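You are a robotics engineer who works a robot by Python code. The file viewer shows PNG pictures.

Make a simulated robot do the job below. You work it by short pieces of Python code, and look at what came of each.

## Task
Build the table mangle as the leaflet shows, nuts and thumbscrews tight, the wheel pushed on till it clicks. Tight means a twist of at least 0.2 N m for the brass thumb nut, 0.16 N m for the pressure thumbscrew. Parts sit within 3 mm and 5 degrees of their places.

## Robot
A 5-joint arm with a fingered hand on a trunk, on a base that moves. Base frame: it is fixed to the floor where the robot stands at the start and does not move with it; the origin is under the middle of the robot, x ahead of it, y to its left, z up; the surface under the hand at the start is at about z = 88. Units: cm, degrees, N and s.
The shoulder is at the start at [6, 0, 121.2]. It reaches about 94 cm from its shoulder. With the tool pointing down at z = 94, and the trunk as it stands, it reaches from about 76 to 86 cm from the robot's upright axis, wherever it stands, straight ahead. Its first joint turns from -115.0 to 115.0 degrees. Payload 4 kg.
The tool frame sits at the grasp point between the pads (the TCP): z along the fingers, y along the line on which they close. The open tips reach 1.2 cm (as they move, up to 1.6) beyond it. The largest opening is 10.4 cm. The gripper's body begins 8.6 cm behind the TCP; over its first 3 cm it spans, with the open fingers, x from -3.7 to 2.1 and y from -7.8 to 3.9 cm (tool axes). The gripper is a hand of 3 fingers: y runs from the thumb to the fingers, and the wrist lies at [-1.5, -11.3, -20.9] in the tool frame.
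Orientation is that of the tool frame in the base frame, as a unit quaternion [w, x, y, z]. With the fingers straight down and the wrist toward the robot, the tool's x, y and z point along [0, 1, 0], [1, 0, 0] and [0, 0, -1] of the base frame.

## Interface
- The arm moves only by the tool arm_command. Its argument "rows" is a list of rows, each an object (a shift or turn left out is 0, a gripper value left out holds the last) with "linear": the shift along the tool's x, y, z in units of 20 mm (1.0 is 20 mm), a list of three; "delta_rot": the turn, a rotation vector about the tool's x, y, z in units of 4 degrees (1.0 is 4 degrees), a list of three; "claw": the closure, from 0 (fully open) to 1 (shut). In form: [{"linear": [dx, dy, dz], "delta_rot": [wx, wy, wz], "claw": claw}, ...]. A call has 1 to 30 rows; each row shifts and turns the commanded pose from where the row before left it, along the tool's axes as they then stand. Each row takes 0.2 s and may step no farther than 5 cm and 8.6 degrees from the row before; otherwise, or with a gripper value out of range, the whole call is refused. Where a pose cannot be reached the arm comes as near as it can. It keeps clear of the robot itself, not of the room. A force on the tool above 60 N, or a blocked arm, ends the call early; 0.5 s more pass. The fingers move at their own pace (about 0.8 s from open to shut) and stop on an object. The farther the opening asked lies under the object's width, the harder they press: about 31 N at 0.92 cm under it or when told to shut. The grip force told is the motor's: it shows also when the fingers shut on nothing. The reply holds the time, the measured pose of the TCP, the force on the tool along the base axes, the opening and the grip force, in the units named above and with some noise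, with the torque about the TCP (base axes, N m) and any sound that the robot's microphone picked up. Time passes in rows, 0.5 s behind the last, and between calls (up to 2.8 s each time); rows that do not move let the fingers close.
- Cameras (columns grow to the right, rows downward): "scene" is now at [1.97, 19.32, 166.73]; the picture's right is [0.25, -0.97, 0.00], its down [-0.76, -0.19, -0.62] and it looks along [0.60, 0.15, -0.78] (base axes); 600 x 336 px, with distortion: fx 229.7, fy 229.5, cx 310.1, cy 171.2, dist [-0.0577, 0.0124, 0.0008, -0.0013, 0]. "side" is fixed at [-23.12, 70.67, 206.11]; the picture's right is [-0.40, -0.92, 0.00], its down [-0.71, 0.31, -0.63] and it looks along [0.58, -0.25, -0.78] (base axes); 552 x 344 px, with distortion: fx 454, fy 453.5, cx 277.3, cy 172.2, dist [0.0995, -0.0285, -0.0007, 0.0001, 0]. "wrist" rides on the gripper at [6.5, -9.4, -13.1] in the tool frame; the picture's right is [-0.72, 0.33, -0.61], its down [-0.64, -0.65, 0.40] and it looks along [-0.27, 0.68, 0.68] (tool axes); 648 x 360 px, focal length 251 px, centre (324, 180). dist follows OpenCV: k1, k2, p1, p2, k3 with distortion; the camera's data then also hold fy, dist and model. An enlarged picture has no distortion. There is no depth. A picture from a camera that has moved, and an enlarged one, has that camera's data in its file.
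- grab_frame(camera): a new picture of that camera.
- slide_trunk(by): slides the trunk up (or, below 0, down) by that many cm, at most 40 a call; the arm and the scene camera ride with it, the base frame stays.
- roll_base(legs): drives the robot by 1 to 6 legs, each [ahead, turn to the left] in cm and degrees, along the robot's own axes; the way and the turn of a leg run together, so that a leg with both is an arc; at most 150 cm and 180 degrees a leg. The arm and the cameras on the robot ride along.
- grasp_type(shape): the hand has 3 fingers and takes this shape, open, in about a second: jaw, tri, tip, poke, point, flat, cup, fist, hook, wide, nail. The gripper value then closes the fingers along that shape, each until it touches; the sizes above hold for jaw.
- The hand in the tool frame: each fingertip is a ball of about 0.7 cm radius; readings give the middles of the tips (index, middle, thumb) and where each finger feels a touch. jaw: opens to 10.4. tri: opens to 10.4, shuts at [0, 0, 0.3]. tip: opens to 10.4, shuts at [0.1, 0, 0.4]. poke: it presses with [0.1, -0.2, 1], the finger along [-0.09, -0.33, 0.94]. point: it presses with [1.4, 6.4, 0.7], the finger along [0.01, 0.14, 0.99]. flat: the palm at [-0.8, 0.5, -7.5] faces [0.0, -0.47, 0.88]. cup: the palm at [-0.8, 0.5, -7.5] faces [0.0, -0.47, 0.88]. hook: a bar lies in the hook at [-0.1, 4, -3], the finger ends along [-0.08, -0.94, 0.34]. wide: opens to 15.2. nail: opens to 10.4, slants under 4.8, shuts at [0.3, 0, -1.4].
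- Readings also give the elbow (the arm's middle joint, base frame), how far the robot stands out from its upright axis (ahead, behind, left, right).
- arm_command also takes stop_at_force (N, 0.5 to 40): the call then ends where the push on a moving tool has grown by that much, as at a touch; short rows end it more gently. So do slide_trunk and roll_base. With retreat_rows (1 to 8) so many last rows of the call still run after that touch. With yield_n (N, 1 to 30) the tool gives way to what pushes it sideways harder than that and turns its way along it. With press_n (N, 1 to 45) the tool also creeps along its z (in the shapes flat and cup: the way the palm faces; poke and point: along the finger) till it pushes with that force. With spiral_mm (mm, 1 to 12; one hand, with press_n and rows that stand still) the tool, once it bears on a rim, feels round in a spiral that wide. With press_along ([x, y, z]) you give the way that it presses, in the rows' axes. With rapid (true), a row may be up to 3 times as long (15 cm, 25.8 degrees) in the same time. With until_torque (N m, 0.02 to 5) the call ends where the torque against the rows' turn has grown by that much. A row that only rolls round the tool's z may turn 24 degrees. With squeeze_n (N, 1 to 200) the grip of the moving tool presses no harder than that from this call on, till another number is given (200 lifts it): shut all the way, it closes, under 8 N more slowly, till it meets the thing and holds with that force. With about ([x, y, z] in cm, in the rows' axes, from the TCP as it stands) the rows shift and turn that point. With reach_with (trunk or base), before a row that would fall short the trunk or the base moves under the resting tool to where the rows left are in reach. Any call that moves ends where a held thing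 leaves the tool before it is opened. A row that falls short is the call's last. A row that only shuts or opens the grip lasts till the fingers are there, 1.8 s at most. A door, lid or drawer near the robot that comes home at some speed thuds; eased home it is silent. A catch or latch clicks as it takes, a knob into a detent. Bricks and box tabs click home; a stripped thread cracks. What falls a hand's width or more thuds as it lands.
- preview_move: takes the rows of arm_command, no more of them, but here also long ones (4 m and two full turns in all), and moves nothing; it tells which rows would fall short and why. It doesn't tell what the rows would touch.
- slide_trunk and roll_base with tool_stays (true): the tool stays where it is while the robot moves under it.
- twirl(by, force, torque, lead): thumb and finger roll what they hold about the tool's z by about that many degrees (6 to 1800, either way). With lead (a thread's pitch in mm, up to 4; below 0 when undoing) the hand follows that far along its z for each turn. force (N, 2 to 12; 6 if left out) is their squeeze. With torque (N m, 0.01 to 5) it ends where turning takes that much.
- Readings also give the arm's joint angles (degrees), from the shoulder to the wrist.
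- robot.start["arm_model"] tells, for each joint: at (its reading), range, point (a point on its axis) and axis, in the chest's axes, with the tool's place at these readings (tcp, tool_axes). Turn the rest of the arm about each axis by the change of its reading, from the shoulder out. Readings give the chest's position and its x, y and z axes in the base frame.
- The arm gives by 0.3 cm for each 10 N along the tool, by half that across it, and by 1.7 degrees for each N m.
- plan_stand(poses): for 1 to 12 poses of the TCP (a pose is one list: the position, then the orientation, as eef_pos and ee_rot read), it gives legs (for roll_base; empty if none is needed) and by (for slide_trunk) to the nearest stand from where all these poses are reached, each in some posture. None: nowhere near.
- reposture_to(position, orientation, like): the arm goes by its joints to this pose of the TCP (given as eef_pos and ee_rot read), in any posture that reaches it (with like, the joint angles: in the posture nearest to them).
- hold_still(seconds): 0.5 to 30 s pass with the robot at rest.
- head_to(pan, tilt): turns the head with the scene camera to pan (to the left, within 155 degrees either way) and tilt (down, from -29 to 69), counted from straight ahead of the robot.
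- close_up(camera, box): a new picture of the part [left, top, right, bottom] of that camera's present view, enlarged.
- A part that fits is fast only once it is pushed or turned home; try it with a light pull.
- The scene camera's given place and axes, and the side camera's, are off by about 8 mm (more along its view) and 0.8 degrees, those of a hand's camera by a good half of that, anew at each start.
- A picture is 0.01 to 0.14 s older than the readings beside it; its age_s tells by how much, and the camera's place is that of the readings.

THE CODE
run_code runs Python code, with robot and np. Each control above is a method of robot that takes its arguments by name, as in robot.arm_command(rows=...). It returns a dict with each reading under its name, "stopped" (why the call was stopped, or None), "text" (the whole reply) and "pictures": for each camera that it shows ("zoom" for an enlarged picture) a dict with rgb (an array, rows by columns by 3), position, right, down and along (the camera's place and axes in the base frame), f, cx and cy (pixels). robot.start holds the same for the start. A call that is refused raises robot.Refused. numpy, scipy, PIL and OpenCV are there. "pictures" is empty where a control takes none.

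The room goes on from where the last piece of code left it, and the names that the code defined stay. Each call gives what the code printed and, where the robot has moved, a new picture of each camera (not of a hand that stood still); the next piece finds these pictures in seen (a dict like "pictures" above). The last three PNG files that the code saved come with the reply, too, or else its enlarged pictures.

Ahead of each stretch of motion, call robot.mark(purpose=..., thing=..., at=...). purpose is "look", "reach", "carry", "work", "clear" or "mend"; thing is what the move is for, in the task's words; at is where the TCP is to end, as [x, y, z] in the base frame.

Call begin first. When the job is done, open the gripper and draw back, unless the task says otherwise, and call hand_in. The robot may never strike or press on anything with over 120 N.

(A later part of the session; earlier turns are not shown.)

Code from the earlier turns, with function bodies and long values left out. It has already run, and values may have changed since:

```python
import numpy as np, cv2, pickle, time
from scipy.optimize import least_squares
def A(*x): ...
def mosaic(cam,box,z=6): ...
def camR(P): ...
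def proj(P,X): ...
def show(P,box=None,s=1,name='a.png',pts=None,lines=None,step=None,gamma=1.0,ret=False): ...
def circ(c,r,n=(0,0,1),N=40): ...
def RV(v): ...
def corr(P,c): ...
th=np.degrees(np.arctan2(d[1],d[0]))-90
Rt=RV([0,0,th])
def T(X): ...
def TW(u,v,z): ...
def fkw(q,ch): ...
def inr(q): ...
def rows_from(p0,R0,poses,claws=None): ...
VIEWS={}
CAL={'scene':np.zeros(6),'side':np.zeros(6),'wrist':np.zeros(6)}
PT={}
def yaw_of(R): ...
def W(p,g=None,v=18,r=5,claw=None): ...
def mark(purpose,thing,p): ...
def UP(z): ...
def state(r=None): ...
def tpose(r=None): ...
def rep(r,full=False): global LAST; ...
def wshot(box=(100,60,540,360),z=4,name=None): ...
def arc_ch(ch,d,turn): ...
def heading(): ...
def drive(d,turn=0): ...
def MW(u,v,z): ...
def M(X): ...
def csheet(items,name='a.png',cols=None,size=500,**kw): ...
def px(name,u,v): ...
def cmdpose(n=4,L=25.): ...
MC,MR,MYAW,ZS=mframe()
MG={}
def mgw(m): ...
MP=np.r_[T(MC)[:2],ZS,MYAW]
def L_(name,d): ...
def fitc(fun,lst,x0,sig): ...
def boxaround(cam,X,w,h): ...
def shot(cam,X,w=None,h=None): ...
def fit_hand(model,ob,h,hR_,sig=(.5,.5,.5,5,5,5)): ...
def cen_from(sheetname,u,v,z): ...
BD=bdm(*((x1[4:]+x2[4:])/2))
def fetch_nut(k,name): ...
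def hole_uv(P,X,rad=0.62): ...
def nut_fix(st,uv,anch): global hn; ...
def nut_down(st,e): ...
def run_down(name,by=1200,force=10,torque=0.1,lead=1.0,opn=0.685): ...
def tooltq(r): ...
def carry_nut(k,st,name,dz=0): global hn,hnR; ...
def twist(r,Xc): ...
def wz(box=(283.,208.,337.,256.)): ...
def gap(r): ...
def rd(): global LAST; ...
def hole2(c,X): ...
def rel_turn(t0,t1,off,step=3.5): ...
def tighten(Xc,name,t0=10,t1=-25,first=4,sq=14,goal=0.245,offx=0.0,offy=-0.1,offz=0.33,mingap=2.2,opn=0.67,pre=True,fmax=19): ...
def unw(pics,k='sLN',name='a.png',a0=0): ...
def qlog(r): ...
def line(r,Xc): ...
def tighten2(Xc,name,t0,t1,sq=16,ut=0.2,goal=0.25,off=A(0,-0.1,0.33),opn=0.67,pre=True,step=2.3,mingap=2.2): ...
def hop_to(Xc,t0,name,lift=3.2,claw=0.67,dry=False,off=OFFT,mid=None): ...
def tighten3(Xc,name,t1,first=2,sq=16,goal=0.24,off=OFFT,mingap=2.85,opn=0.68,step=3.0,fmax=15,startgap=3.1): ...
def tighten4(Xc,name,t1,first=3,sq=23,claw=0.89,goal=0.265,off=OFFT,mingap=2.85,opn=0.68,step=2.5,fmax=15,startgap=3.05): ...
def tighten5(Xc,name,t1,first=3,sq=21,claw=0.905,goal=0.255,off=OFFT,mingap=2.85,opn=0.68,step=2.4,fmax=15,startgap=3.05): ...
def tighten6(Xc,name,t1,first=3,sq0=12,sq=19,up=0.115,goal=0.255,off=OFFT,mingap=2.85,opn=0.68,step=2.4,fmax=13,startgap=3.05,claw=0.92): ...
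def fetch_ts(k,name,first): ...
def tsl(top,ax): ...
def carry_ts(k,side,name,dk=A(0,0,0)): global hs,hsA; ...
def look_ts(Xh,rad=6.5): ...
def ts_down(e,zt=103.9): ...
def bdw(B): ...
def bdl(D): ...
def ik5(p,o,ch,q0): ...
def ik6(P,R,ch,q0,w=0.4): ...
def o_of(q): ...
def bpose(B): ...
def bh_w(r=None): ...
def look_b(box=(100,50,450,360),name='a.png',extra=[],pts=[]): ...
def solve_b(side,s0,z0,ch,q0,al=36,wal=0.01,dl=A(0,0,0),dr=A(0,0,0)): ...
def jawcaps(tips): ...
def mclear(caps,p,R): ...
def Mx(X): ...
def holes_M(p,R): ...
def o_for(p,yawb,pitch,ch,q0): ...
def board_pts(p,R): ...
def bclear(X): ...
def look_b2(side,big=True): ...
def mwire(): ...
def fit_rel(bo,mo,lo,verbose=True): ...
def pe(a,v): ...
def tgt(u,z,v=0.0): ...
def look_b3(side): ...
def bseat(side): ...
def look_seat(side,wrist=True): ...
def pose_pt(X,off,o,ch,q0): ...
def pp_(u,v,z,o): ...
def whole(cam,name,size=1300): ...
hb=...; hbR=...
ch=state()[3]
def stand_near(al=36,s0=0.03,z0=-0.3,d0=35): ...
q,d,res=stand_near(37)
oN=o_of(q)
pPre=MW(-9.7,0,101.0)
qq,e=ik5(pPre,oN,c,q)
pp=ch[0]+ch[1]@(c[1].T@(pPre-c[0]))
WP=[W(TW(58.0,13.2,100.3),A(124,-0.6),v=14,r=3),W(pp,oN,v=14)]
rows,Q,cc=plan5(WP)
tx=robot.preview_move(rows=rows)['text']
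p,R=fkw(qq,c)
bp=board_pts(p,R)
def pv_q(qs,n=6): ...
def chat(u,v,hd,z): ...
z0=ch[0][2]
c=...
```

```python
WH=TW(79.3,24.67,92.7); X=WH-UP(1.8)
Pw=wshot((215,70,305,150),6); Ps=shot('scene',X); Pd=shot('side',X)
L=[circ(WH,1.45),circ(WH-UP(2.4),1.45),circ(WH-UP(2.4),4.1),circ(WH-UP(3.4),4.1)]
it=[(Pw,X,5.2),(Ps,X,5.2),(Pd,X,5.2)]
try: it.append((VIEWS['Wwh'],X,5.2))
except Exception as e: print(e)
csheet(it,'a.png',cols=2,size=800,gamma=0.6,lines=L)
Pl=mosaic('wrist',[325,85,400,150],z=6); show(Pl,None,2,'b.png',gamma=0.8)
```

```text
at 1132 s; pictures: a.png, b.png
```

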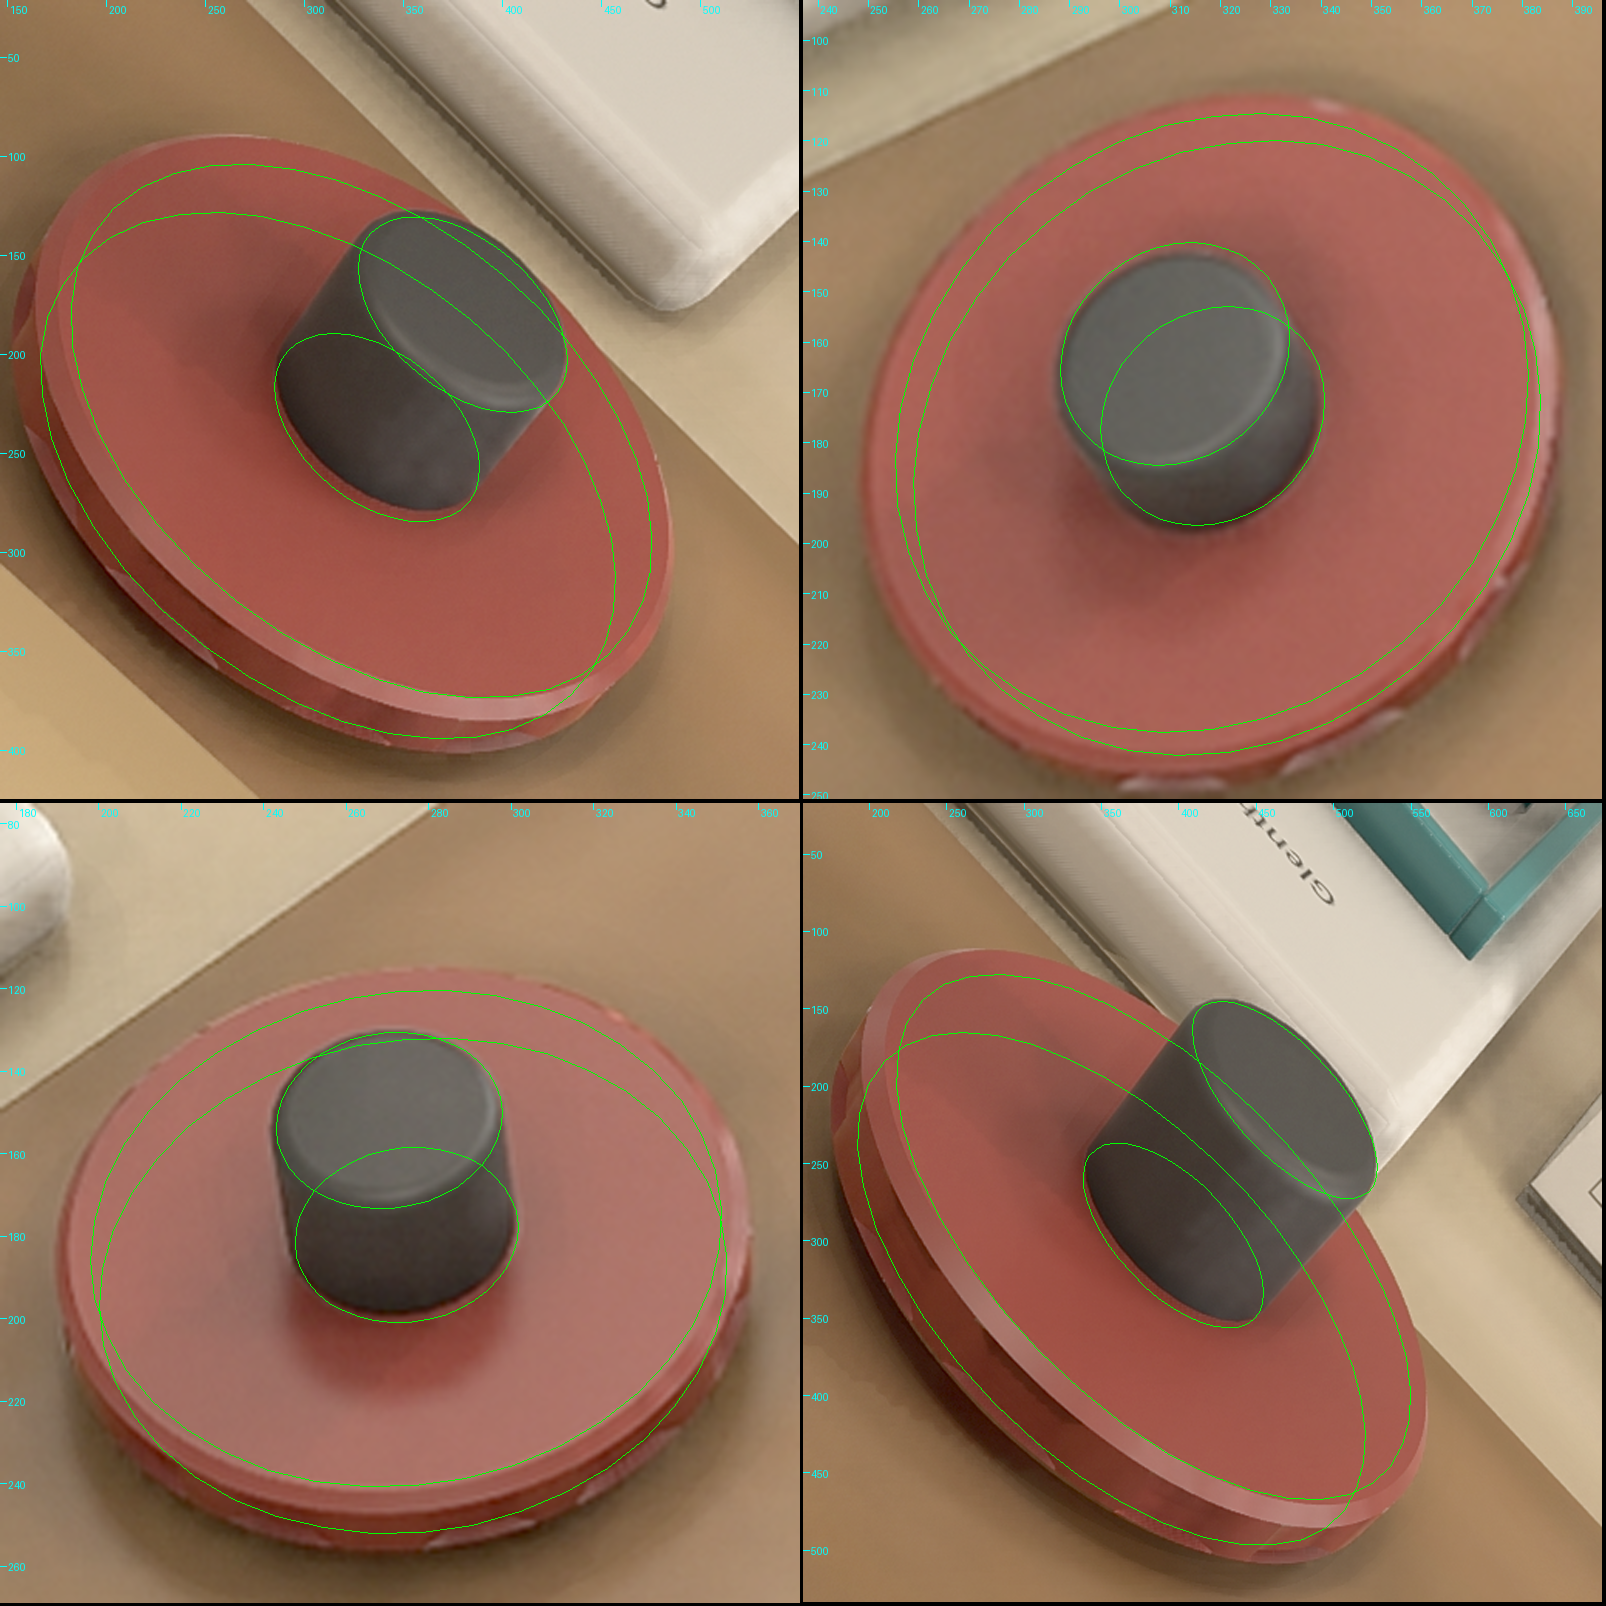

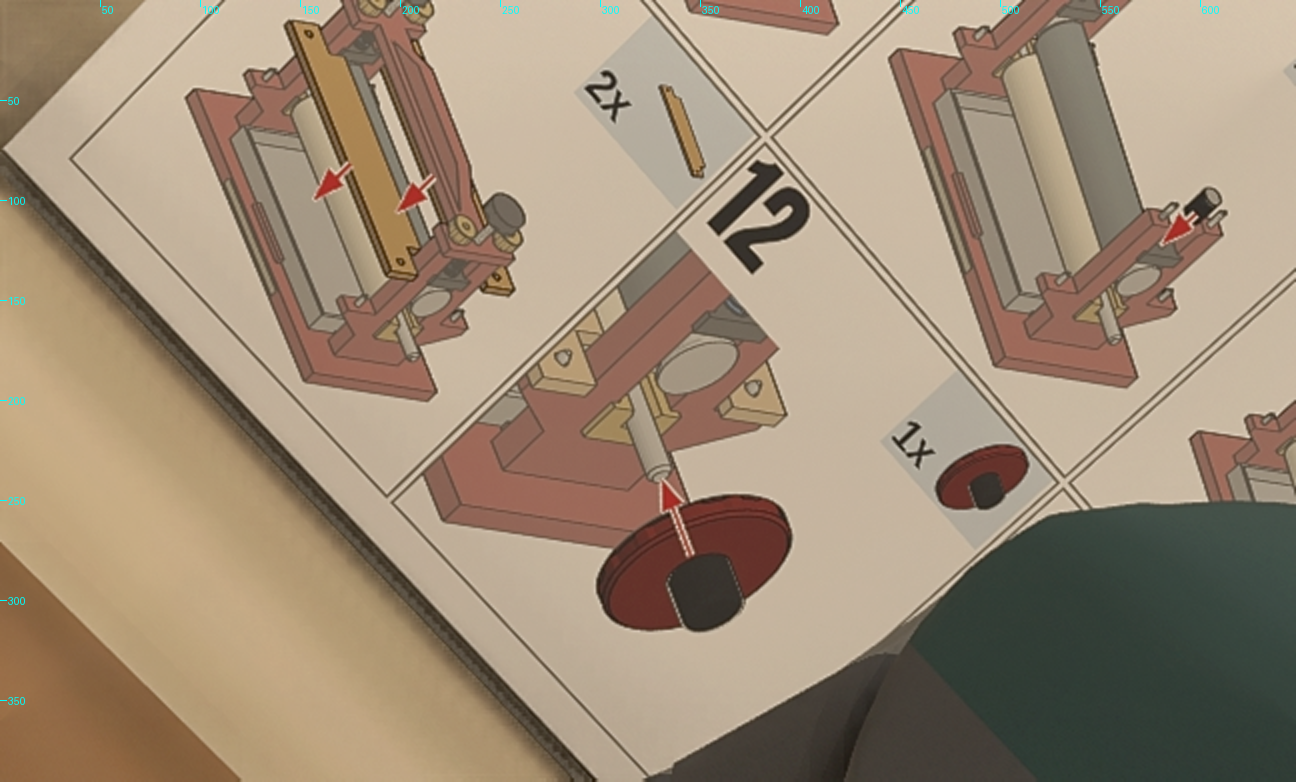

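```python
def whm(x):
    c=lambda z:TW(x[0],x[1],z); n=A(0,0,1.)
    return {'top':(c(x[2]),x[3],n),'base':(c(x[4]),x[3],n),'flat':(c(x[4]),x[5],n),'out':(c(x[7]),x[6],n),'bot':(c(x[8]),x[6],n)}
lst=L_('a.png',{'top':[(420,208),(500,243),(560,330),(1225,997),(1310,1045),(1378,1160),(385,1030),(272,1125),(503,1105),(1185,253),(1058,380),(1288,340)],
 'base':[(276,380),(330,470),(425,511),(470,492),(1086,1170),(1140,1270),(1235,1321),(395,1312),(290,1260),(1195,532)],
 'flat':[(58,320),(130,480),(300,640),(480,697),(590,680),(884,1060),(960,1250),(1130,1420),(1330,1503),(380,1488)],
 'out':[(37,320),(120,510),(300,668),(480,720),(570,707),(230,134),(380,168),(620,385),(672,540),(862,1060),(950,1280),(1130,1447),(1330,1527),(430,967),(58,1250),(752,1230),(380,1513),(1250,93),(862,470),(1560,390)],
 'bot':[(14,340),(100,560),(290,716),(450,753),(833,1130),(930,1350),(1110,1512),(1290,1563),(380,1551)]})
WX=fitc(whm,lst,[79.3,24.67,92.7,1.48,90.45,4.25,4.5,90.25,89.4],[1]*9)
```

```text
fit [79.33 24.72 92.71  1.48 90.46  4.29  4.5  90.29 89.41] res [1.4 0.8 1.7 0.9 0.2 0.5 0.2 0.5 0.8 2.8 0.8 0.3 0.3 0.8 0.7 1.5 0.3 1.7 2.  1.2 0.4 2.1 1.  3.4 1.3 1.2 1.2 1.4 0.6 1.3 1.6 0.9 0.2 1.7 0.1 0.3 0.2
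 0.8 2.5 0.6 0.8 1.  2.  1.4 2.9 0.3 0.4 1.  0.  1.8 0.4 1.4 1.7 2.2 0.2 1.6 1.1 1.1 2.1 1.2 0.6]
(x)
at 1132 s; pictures: none, as the robot has not moved
```

```python
WC=TW(WX[0],WX[1],91.65); TAU=60
def aT(t): return A(np.sin(np.radians(t)),0,np.cos(np.radians(t)))
WOFF=A(-0.1,-0.2,0.33)
def solve_axis(X,a,off,at,c,q0):
    def f(q): p,R=fkw(q,c); return np.r_[p+R@off-X,20*(R@at-a)]
    s=least_squares(f,A(q0),xtol=1e-12,ftol=1e-12); return s.x,np.linalg.norm(s.fun)
def stand_sh(su,sv,hd,z): cc=A(su,sv)-6*A(np.cos(np.radians(hd)),np.sin(np.radians(hd))); return chat(cc[0],cc[1],hd,z)
for su,hd,z in ((8,-68,z0),(10,-68,z0),(10,-68,z0-14)):
    c=stand_sh(su,-25.5,hd,z)
    for dz in (0,10):
        q,e=solve_axis(WC+UP(dz),A(0,0,-1),WOFF,aT(TAU),c,A(-105,80,50,-15,-70)); p,R=fkw(q,c)
        print('pick',su,hd,z,dz,q.round(1),round(e,2),'cam',T(p+R@A(6.5,-9.4,-13.1)),'yaw',round(yaw_of(R)),pv_q([q],4)[:90] if inr(q) and e<.05 else '')
for su,sv in ((20,-66),(20,-69),(20,-72),(16,-70),(24,-66)):
  for z in (z0,z0-14):
    c=stand_sh(su,sv,-68,z); out=[]
    for v in (-22,-19.6,-17.1):
        q,e=solve_axis(MW(0,v,94.5),MR@A(0,1,0),WOFF,aT(TAU),c,A(-100,60,110,-45,-25)); out.append((q.round(0).tolist(),round(e,2)))
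    p,R=fkw(q,c); print('place',su,sv,z,out,'cam',M(p+R@A(6.5,-9.4,-13.1)),pv_q([q],4)[:60] if inr(q) and e<.05 else '')
```

```text
pick 8 -68 135.18650606895045 0 [-105.3  109.5   12.3   -9.   -70.8] 3.87 cam [60.98 14.49 94.1 ] yaw 86 
pick 8 -68 135.18650606895045 10 [-105.3  101.8   12.3   -0.7  -70.9] 0.16 cam [ 63.7   16.43 102.67] yaw 86 
pick 10 -68 135.18650606895045 0 [-106.1  109.9   12.3   -9.1  -70.8] 2.41 cam [62.2  15.02 93.58] yaw 87 
pick 10 -68 135.18650606895045 10 [-106.1   90.6   35.1  -12.1  -70.8] 0.0 cam [ 63.94  16.3  102.65] yaw 87 every row is in reach
pick 10 -68 121.18650606895045 0 [-106.1   83.1   43.3  -12.9  -70.8] 0.0 cam [63.94 16.3  92.65] yaw 87 every row is in reach
pick 10 -68 121.18650606895045 10 [-106.1   69.4   53.5   -9.4  -70.8] 0.0 cam [ 63.94  16.3  102.65] yaw 87 every row is in reach
place 20 -66 135.18650606895045 [([-89.0, 91.0, 108.0, -113.0, 17.0], np.float64(0.58)), ([-91.0, 81.0, 115.0, -96.0, 24.0], np.float64(0.0)), ([-93.0, 72.0, 118.0, -75.0, 31.0], np.float64(0.0))] cam [-14.07 -18.1  104.97] every row is in reach
place 20 -66 121.18650606895045 [([-89.0, 67.0, 131.0, -111.0, 17.0], np.float64(0.58)), ([-91.0, 56.0, 134.0, -89.0, 24.0], np.float64(0.0)), ([-93.0, 46.0, 133.0, -64.0, 31.0], np.float64(0.0))] cam [-14.07 -18.1  104.97] every row is in reach
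place 20 -69 135.18650606895045 [([-91.0, 78.0, 117.0, -89.0, 26.0], np.float64(0.0)), ([-94.0, 70.0, 118.0, -71.0, 32.0], np.float64(0.0)), ([-96.0, 67.0, 116.0, -59.0, 36.0], np.float64(0.0))] cam [-11.97 -18.1  107.31] every row is in reach
place 20 -69 121.18650606895045 [([-91.0, 52.0, 135.0, -81.0, 26.0], np.float64(0.0)), ([-94.0, 45.0, 133.0, -61.0, 32.0], np.float64(0.0)), ([-96.0, 42.0, 129.0, -47.0, 36.0], np.float64(0.0))] cam [-11.97 -18.1  107.31] every row is in reach
place 20 -72 135.18650606895045 [([-94.0, 69.0, 118.0, -68.0, 33.0], np.float64(0.0)), ([-96.0, 66.0, 115.0, -56.0, 37.0], np.float64(0.0)), ([-98.0, 64.0, 112.0, -47.0, 41.0], np.float64(0.0))] cam [-10.35 -18.1  108.66] every row is in reach
place 20 -72 121.18650606895045 [([-94.0, 44.0, 132.0, -57.0, 33.0], np.float64(0.0)), ([-96.0, 41.0, 128.0, -44.0, 37.0], np.float64(0.0)), ([-98.0, 41.0, 124.0, -35.0, 41.0], np.float64(0.0))] cam [-10.35 -18.1  108.66] every row is in reach
place 16 -70 135.18650606895045 [([-91.0, 81.0, 109.0, -90.0, 23.0], np.float64(0.0)), ([-93.0, 72.0, 111.0, -70.0, 30.0], np.float64(0.0)), ([-95.0, 69.0, 109.0, -56.0, 35.0], np.float64(0.0))] cam [-12.63 -18.1  106.67] every row is in reach
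place 16 -70 121.18650606895045 [([-91.0, 56.0, 127.0, -84.0, 23.0], np.float64(0.0)), ([-93.0, 48.0, 126.0, -60.0, 30.0], np.float64(0.0)), ([-95.0, 45.0, 122.0, -46.0, 35.0], np.float64(0.0))] cam [-12.63 -18.1  106.67] every row is in reach
place 24 -66 135.18650606895045 [([-91.0, 93.0, 112.0, -119.0, 17.0], np.float64(0.0)), ([-92.0, 74.0, 124.0, -87.0, 29.0], np.float64(0.0)), ([-95.0, 68.0, 124.0, -70.0, 35.0], np.float64(0.0))] cam [-12.59 -18.1  106.7 ] every row is in reach
place 24 -66 121.18650606895045 [([-91.0, 69.0, 135.0, -118.0, 17.0], np.float64(0.0)), ([-92.0, 47.0, 141.0, -76.0, 29.0], np.float64(0.0)), ([-95.0, 41.0, 138.0, -58.0, 35.0], np.float64(0.0))] cam [-12.59 -18.1  106.7 ] every row is in reach
at 1132 s; pictures: scene, wrist, side
```

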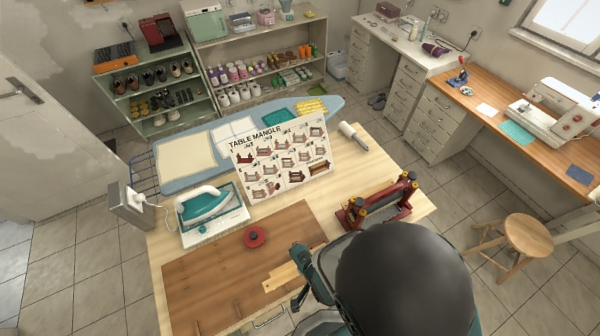

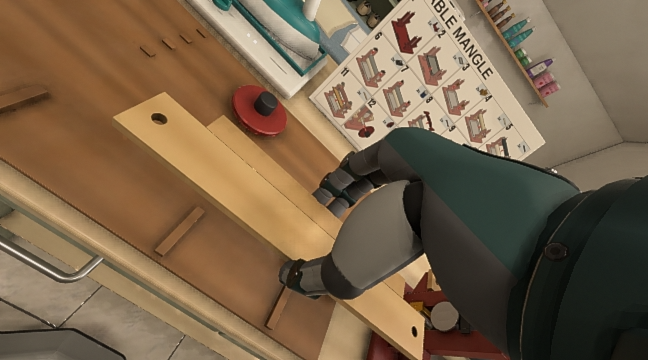

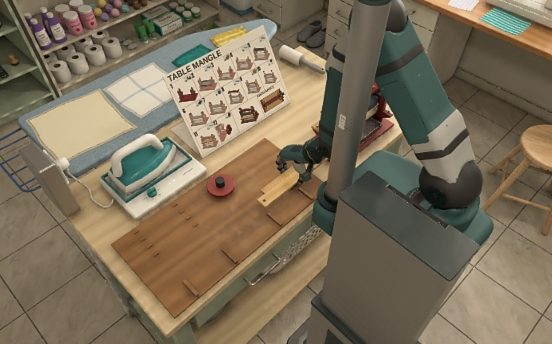

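```python
def base_of(c): return T(c[0]),np.degrees(np.arctan2(c[1][1,0],c[1][0,0]))-th
def arc2(c,d,turn,k=0.37):
    c0=(c[0]+c[1]@A(k,0,0),c[1]); c1=arc_ch(c0,d,turn); return c1[0]-c1[1]@A(k,0,0),c1[1]
ch=state()[3]; HD=-68.
def f(x):
    c=arc2(arc2(ch,x[5],x[6]),x[7],HD-heading()-x[6]); p,R=fkw(x[:5],c); l,r,a=holes_M(p,R); t=lambda v:A(-5.97,v,96.48)
    sh=Rt.T@(c[0]+c[1]@A(6,0,0))
    return np.r_[l-t(11.8),r-t(-11.8),(a-37)*0.1,sh[0]-8.3,0.3*(x[5]/-x[6]-x[7]/(HD-heading()-x[6]))]
s=least_squares(f,A(-68,70,120,-85,0,18,-45,23)); x=s.x; print(x.round(2),s.fun.round(2))
legs=[[float(x[5]),float(x[6])],[float(x[7]),float(HD-heading()-x[6])]]; print(legs)
q=state()[2]; worst=[]
for i,(d,t) in enumerate(legs):
    c0=ch if i==0 else arc2(ch,*legs[0])
    for s_ in np.linspace(0,1,15):
        c=arc2(c0,d*s_,t*s_); p,R=fkw(q,c); cl=mclear(jawcaps(LAST['fingertips']),p,R)
        worst.append((bclear(board_pts(p,R))[1],min(v[1] for k,v in cl.items() if v[0] not in('upper','lower')) if any(v[0] not in('upper','lower') for v in cl.values()) else 9))
print(np.min(worst,0)); print(base_of(c)); print(pv_q([x[:5]],5))
```

```text
[-68.2   70.43 120.63 -85.35  -1.18  17.01 -50.92  24.3 ] [-0. -0.  0. -0. -0.  0.  0. -0.  0.]
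[[17.009809445394573, -50.91914540865429], [24.301891579543636, 72.7481136743847]]
[5.57 3.45]
(array([  6.05, -19.94, 135.18]), np.float64(-68.0))
every row is in reach
at 1132 s; pictures: scene, wrist, side
```

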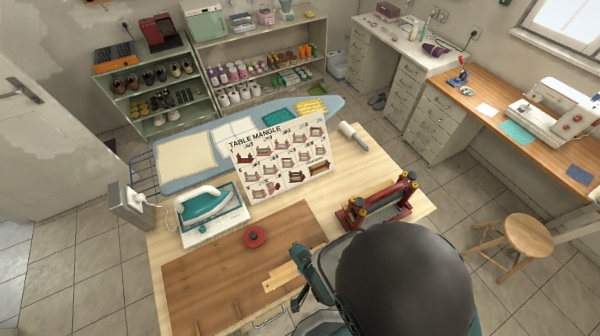

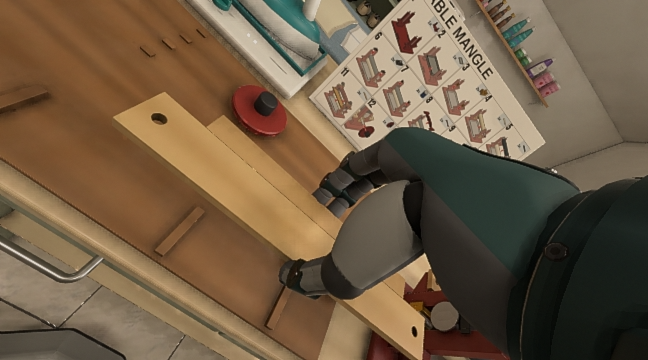

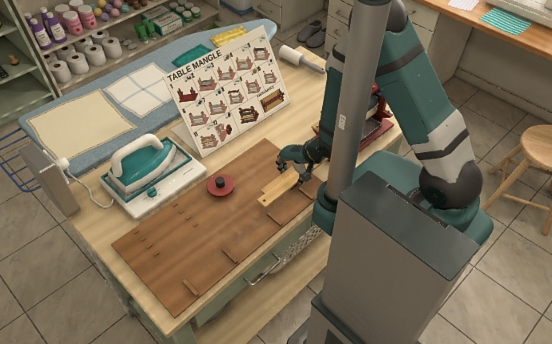

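```python
mark('carry','board (near)',MW(-5.7,0.14,97.7))
rep(robot.roll_base(legs=legs)); print(base_of(state()[3]),LAST['fingertips'])
Pw=look_b(box=(90,50,450,360))
q,d,res=stand_near(37,d0=0); print(q.round(1),'extra drive',d)
```

```text
t=1138.0 tcp=[ 44.02  -7.49 104.44] F=[-0.1, 0.2, -0.4] T=[0.02, -0.02, 0.01] w=4.42 g=15.1 q=[-91.9  35.6 141.7 -34.3   0. ] stop=None
   | touch: [[0.52, 2.53, 0.46], [-1.03, 2.49, 0.4], [-0.01, -2.76, 0.33]]
   | stops so far: 1, the hardest at 90 N
(array([  6.34, -19.64, 135.19]), np.float64(-67.52551193768551)) [[0.58, 2.95, 0.37], [-1.01, 2.86, 0.42], [-0.02, -3.21, 0.21]]
[-67.7  70.5 121.3 -86.1  -1.2] extra drive 0.3417428847805294
at 1138 s; pictures: scene, wrist, side, a.png
```

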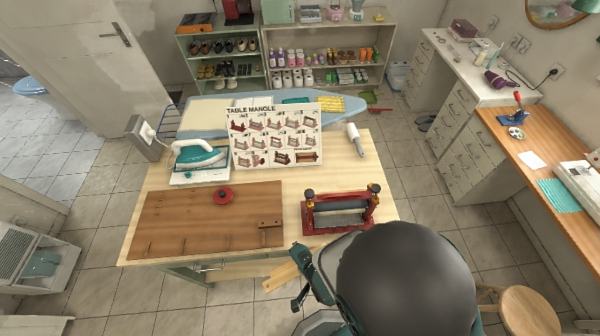

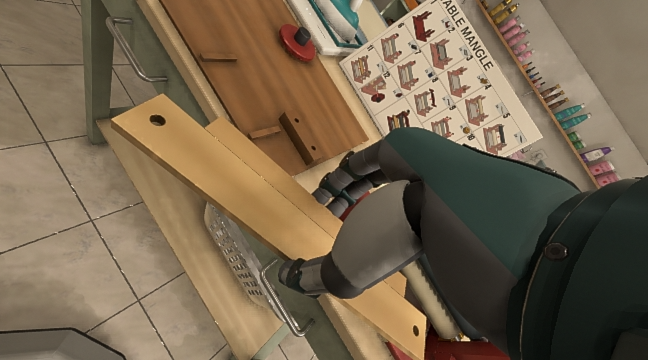

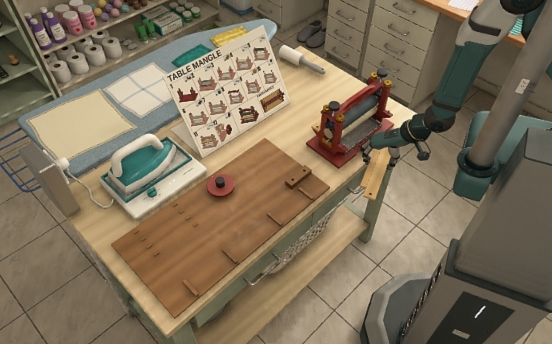

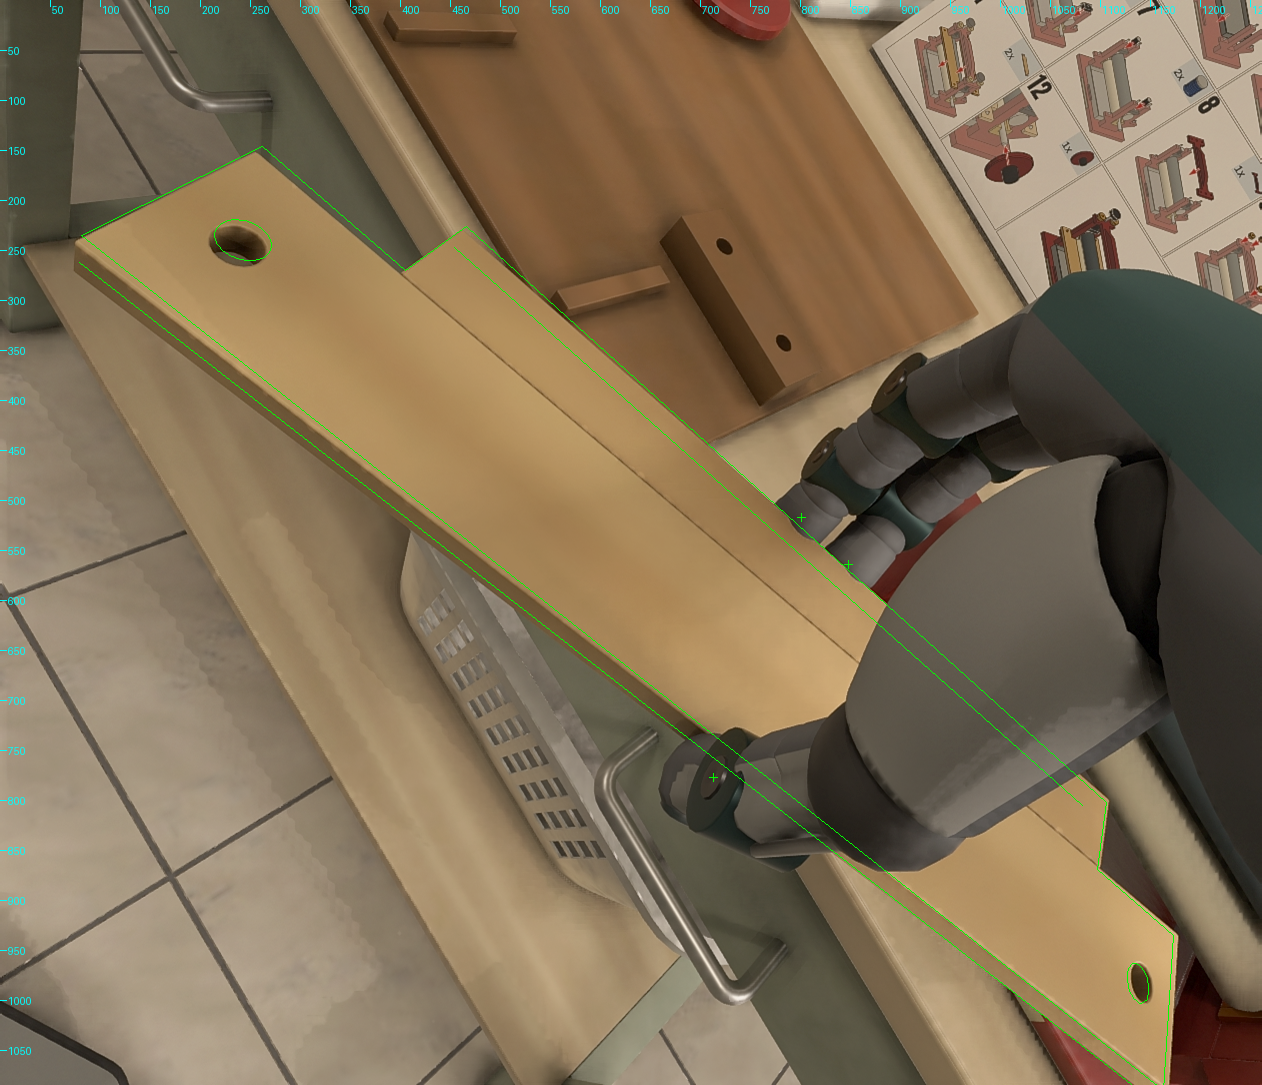

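```python
hb,hbR=fit_hand(BD,L_('a.png',{'hp':(238,246),'kp':(76,242),'kbp':(74,270),'fp':(256,152),'rp':(402,272),'tp':(463,229),'hm':(1141,982),'fm':(1178,936),'rm':(1101,868),'tm':(1108,801)}),hb,hbR,sig=(.2,.2,.1,3,3,3))
q,d,res=stand_near(37,d0=0); print(q.round(1),'extra drive',d)
ch=state()[3]; qq,res=solve_b(-1,0.03,-0.3,ch,q,al=37,wal=0.1); print(qq.round(1),res.round(2))
Pd=mosaic('side',boxaround('side',MW(0,0,99),110,110)); Ps=mosaic('scene',boxaround('scene',MW(0,0,99),100,60))
G=mgw(MP)
csheet([(Pd,MW(0,0,99),18.5)],'a.png',size=1400,gamma=0.65,pts=[G[k] for k in G if k[0] in 'dt'])
csheet([(Ps,MW(0,0,99),18.5)],'b.png',size=1400,gamma=0.65,pts=[G[k] for k in G if k[0] in 'dt'])
```

```text
fit [ 0.01 -0.03  0.   -0.2  -0.47 -0.22] res [ 0.2 -0.3 -0.   0.   0.2 -0.2  0.5 -0.5 -0.6  1.1 -0.3 -0.   0.4  0.2 -0.4 -1.  -0.7  0.8  0.8 -0.1]
[-68.   70.4 121.5 -86.   -0.7] extra drive 0.6353432977147501
[-67.4  70.3 121.2 -85.6  -0.9] [ 0.11  0.03 -0.04 -0.11  0.03  0.04  0.  ]
at 1138 s; pictures: a.png, b.png
```

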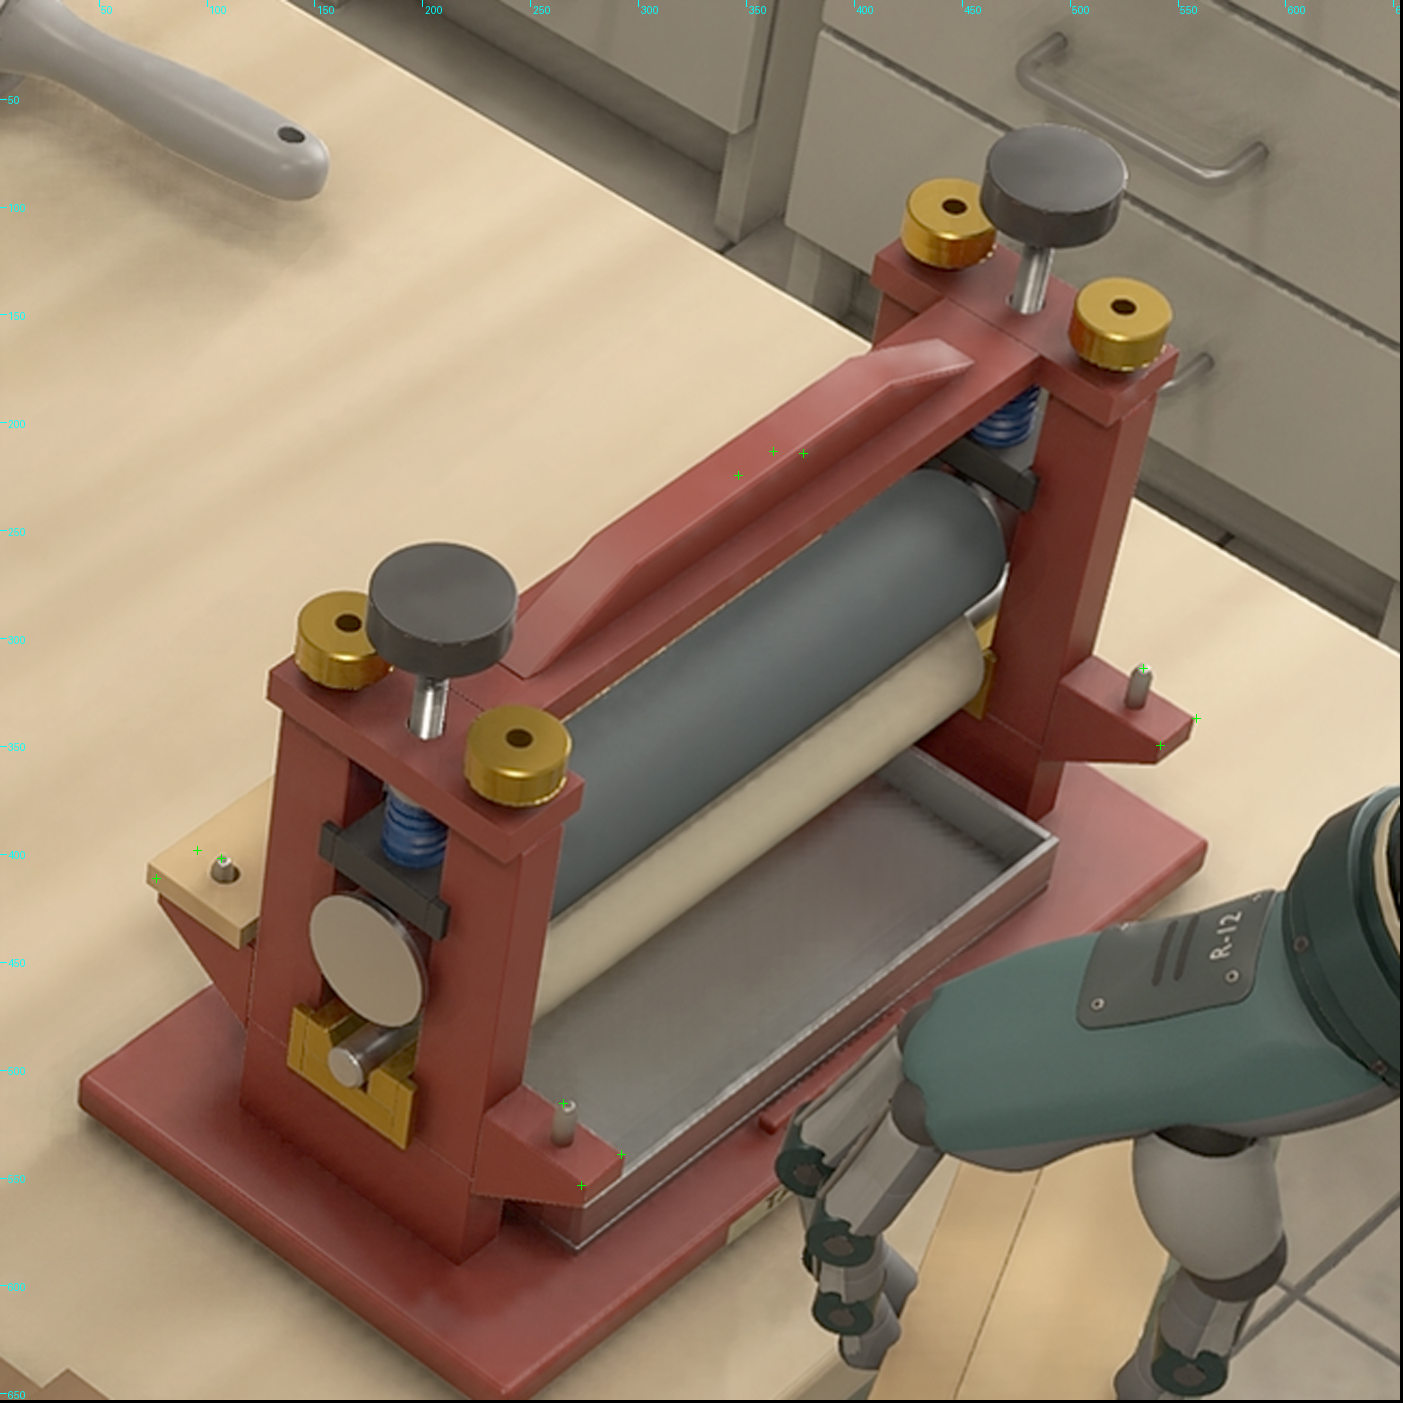

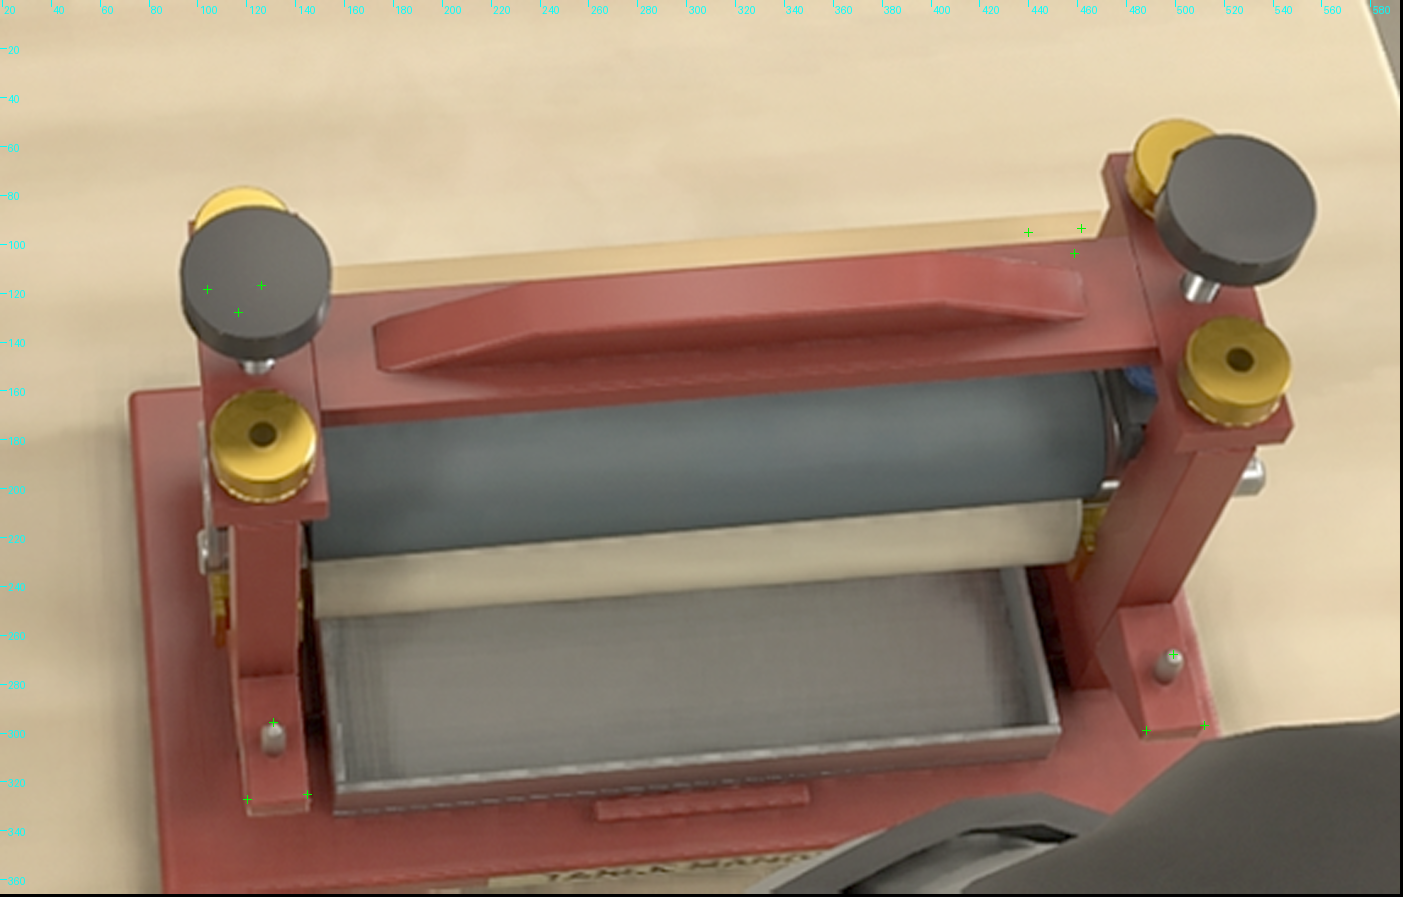

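```python
MGx=dict(MG); 
for k in ('LF','LN','RF','RN'): MGx['nt'+k]=MG['s'+k]+A(0,0,107.24-MP[2])
ob=[(k,)+px(s,u,v) for s,k,u,v in L_('a.png',{'dLN':(568,1107),'dRN':(1143,669),'dLF':(225,863),'ntLF':(349,623),'ntLN':(519,738),'ntRF':(954,206),'ntRN':(1123,306),'tRNr':(1195,720),'tRNl':(1162,747),'tLNr':(623,1158),'tLNl':(585,1189)})+L_('b.png',{'dLN':(273,731),'dRN':(1174,658),'ntLN':(263,434),'ntRN':(1240,359),'tLNl':(248,805),'tLNr':(308,801),'tRNl':(1143,733),'tRNr':(1204,729)})]
def f(x):
    m=MP+A(x[0],x[1],0,x[2]); r=[]
    for k,P,uv in ob:
        c=corr(P,CAL[P['cam']]+(x[3:9] if P['cam']=='scene' else 0)); X=TW(*m[:3])+Rt@RV([0,0,m[3]])@MGx[k]
        r+=list((proj(c,X)-uv)*((X-c['position'])@camR(c)[:,2])/c['f']/0.05)
    return np.r_[r,x[3:6]/0.15,x[6:9]/0.1]
s=least_squares(f,np.zeros(9),loss='soft_l1',f_scale=1.5); print(MP,s.x.round(2),s.fun.round(1))
MPold=MP.copy(); MP=MP+A(s.x[0],s.x[1],0,s.x[2]); MC=TW(MP[0],MP[1],0); MR=Rt@RV([0,0,MP[3]]); MYAW=MP[3]
PT.update(mgw(MP)); 
for k in ('LF','LN','RF','RN'): PT['nt'+k]=MW(MG['s'+k][0],MG['s'+k][1],107.24)
print(MP,M(MW(1,2,3)),T(MW(0,0,0)))
q,d,res=stand_near(37,d0=0); print(q.round(1),'extra drive',d)
```

```text
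[ 65.764 -24.138 106.467  -1.062] [-0.07  0.02  0.27 -0.01  0.01  0.02  0.04  0.01 -0.03] [-0.4 -0.7  0.6 -0.2 -0.8 -0.7 -0.7  1.3 -0.6  1.2  0.   1.8 -0.   1.8  0.8 -0.8 -0.3 -0.9  1.4 -0.5  0.3 -0.7 -0.  -1.  -0.4 -0.5 -0.2  0.7 -0.6
  1.3  0.   0.3 -0.3 -0.1  1.9 -0.1  0.2 -0.4 -0.1  0.1  0.2  0.4  0.1 -0.3]
[ 65.696 -24.117 106.467  -0.796] [1. 2. 3.] [ 65.7  -24.12   0.  ]
[-68.2  70.4 121.7 -86.2  -0.7] extra drive 0.8953051109124326
at 1138 s; pictures: none, as the robot has not moved
```

```python
drive(round(d,2)); ch=state()[3]
qN,res=solve_b(-1,-0.1,0.9,ch,q,al=37,wal=0.1); pN,RN_=fkw(qN,ch); oN=o_of(qN); print(qN.round(1),res.round(2))
WP=[W(MW(-11.5,1.0,101.5),A(oN[0]+8,oN[1]),v=18,r=4),W(pN+UP(1.0)+MR@A(-0.9,0,0),oN,v=9,r=0.8),W(pN,oN,v=3)]
rows,Q,cc=plan5(WP); tx=robot.preview_move(rows=rows)['text']; print(len(rows),tx[:200])
mn=[(bclear(board_pts(*fkw(q_,ch))),min(mclear(jawcaps(LAST['fingertips']),*fkw(q_,ch)).values(),key=lambda v:v[1])) for q_ in Q[len(Q)//2::3]]; print(mn)
if tx.startswith('every row') and min(m[0][1] for m in mn)>0.4:
    go5(WP); print(LAST['fingertips'],holes_M(*tpose()))
    Pw=look_b2(-1)
```

```text
t=1139.3 tcp=[ 44.28  -8.46 104.44] F=[0.5, 0.4, -0.8] T=[0.04, -0.02, -0.01] w=4.42 g=14.9 q=[-91.9  35.6 141.7 -34.3   0. ] stop=None
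   | touch: [[0.63, 2.52, 0.43], [-1.0, 2.49, 0.41], [0.02, -2.64, 0.32]]
   | stops so far: 1, the hardest at 90 N
   base [  6.59 -20.58 135.19] -67.54
[-68.4  68.3 123.4 -85.8  -0.6] [-0.02 -0.01  0.01  0.02 -0.01 -0.01 -0.  ]
13 would fall short: row 5, 6 (row 5: the arm would meet the robot's body; short by 0.9 cm and 2.0 degrees; another posture of the arm reaches the last pose; with reach_with the robot looks for a place f
[(('dow-1-1', 8.19), ('top1', 7.07)), (('post1', 6.58), ('bar', 6.89)), (('post-1', 4.62), ('bar', 5.42)), (('post1', 2.78), ('bar', 3.9)), (('post1', 1.35), ('bar', 2.52)), (('post-1', 1.02), ('bar', 1.45))]
at 1139 s; pictures: scene, wrist, side
```

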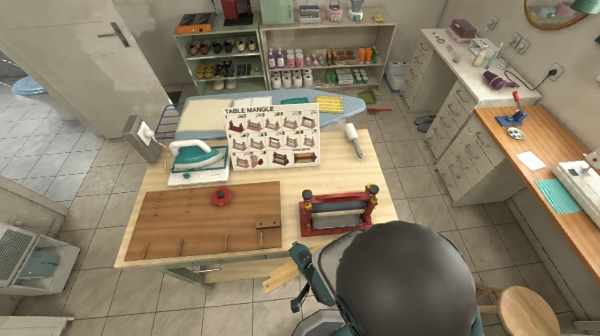

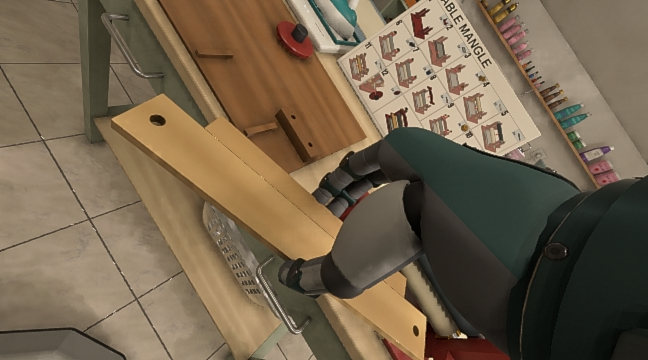

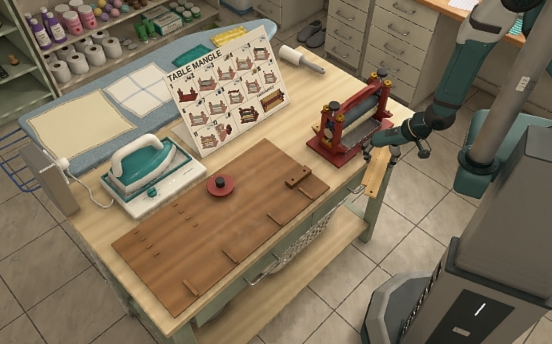

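```python
for u1,z1,pit in ((-11.5,100.8,126),(-11.5,100.0,130),(-11,100,135)):
    WP=[W(MW(u1,0.8,z1),A(pit,oN[1]),v=18,r=3.5),W(pN+UP(0.9)+MR@A(-1.0,0,0),oN,v=12,r=0.8),W(pN,oN,v=3)]
    rows,Q,cc=plan5(WP); tx=robot.preview_move(rows=rows)['text']; print(len(rows),tx[:120])
    mb=min(bclear(board_pts(*fkw(q_,ch)))[1] for q_ in Q[len(Q)//3::2]); mh=min(min(v[1] for v in mclear(jawcaps(LAST['fingertips']),*fkw(q_,ch)).values()) for q_ in Q[len(Q)//2::2]); print(mb,mh)
    if tx.startswith('every row') and mb>0.5 and mh>0.6: break
else: raise RuntimeError('none')
go5(WP); print(LAST['fingertips'],holes_M(*tpose()))
Pw=look_b2(-1)
```

```text
13 every row is in reach
fingertips at the last pose, as now bent (base frame): [[66.6, -0.4, 100.4], [67.2, -1.9, 100.4], 
1.02 1.0
t=1142.2 tcp=[ 59.91 -23.88  98.88] F=[0.0, 0.0, -0.5] T=[-0.01, 0.0, -0.02] w=4.42 g=14.8 q=[-68.4  68.3 123.4 -85.7  -0.8] stop=None
   | touch: [[0.57, 2.52, 0.42], [-1.0, 2.45, 0.38], [-0.01, -2.71, 0.29]]
   | stops so far: 1, the hardest at 90 N
   err [ 0.02  0.04 -0.05] yaw 1.67 g [ 0.013 -0.602  0.799]
[[0.58, 2.95, 0.37], [-1.01, 2.86, 0.42], [-0.02, -3.21, 0.21]] (array([-6.125, 11.829, 97.598]), array([ -6.043, -11.771,  97.657]), np.float64(36.91459827015497))
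at 1142 s; pictures: scene, wrist, side, a.png, b.png
```

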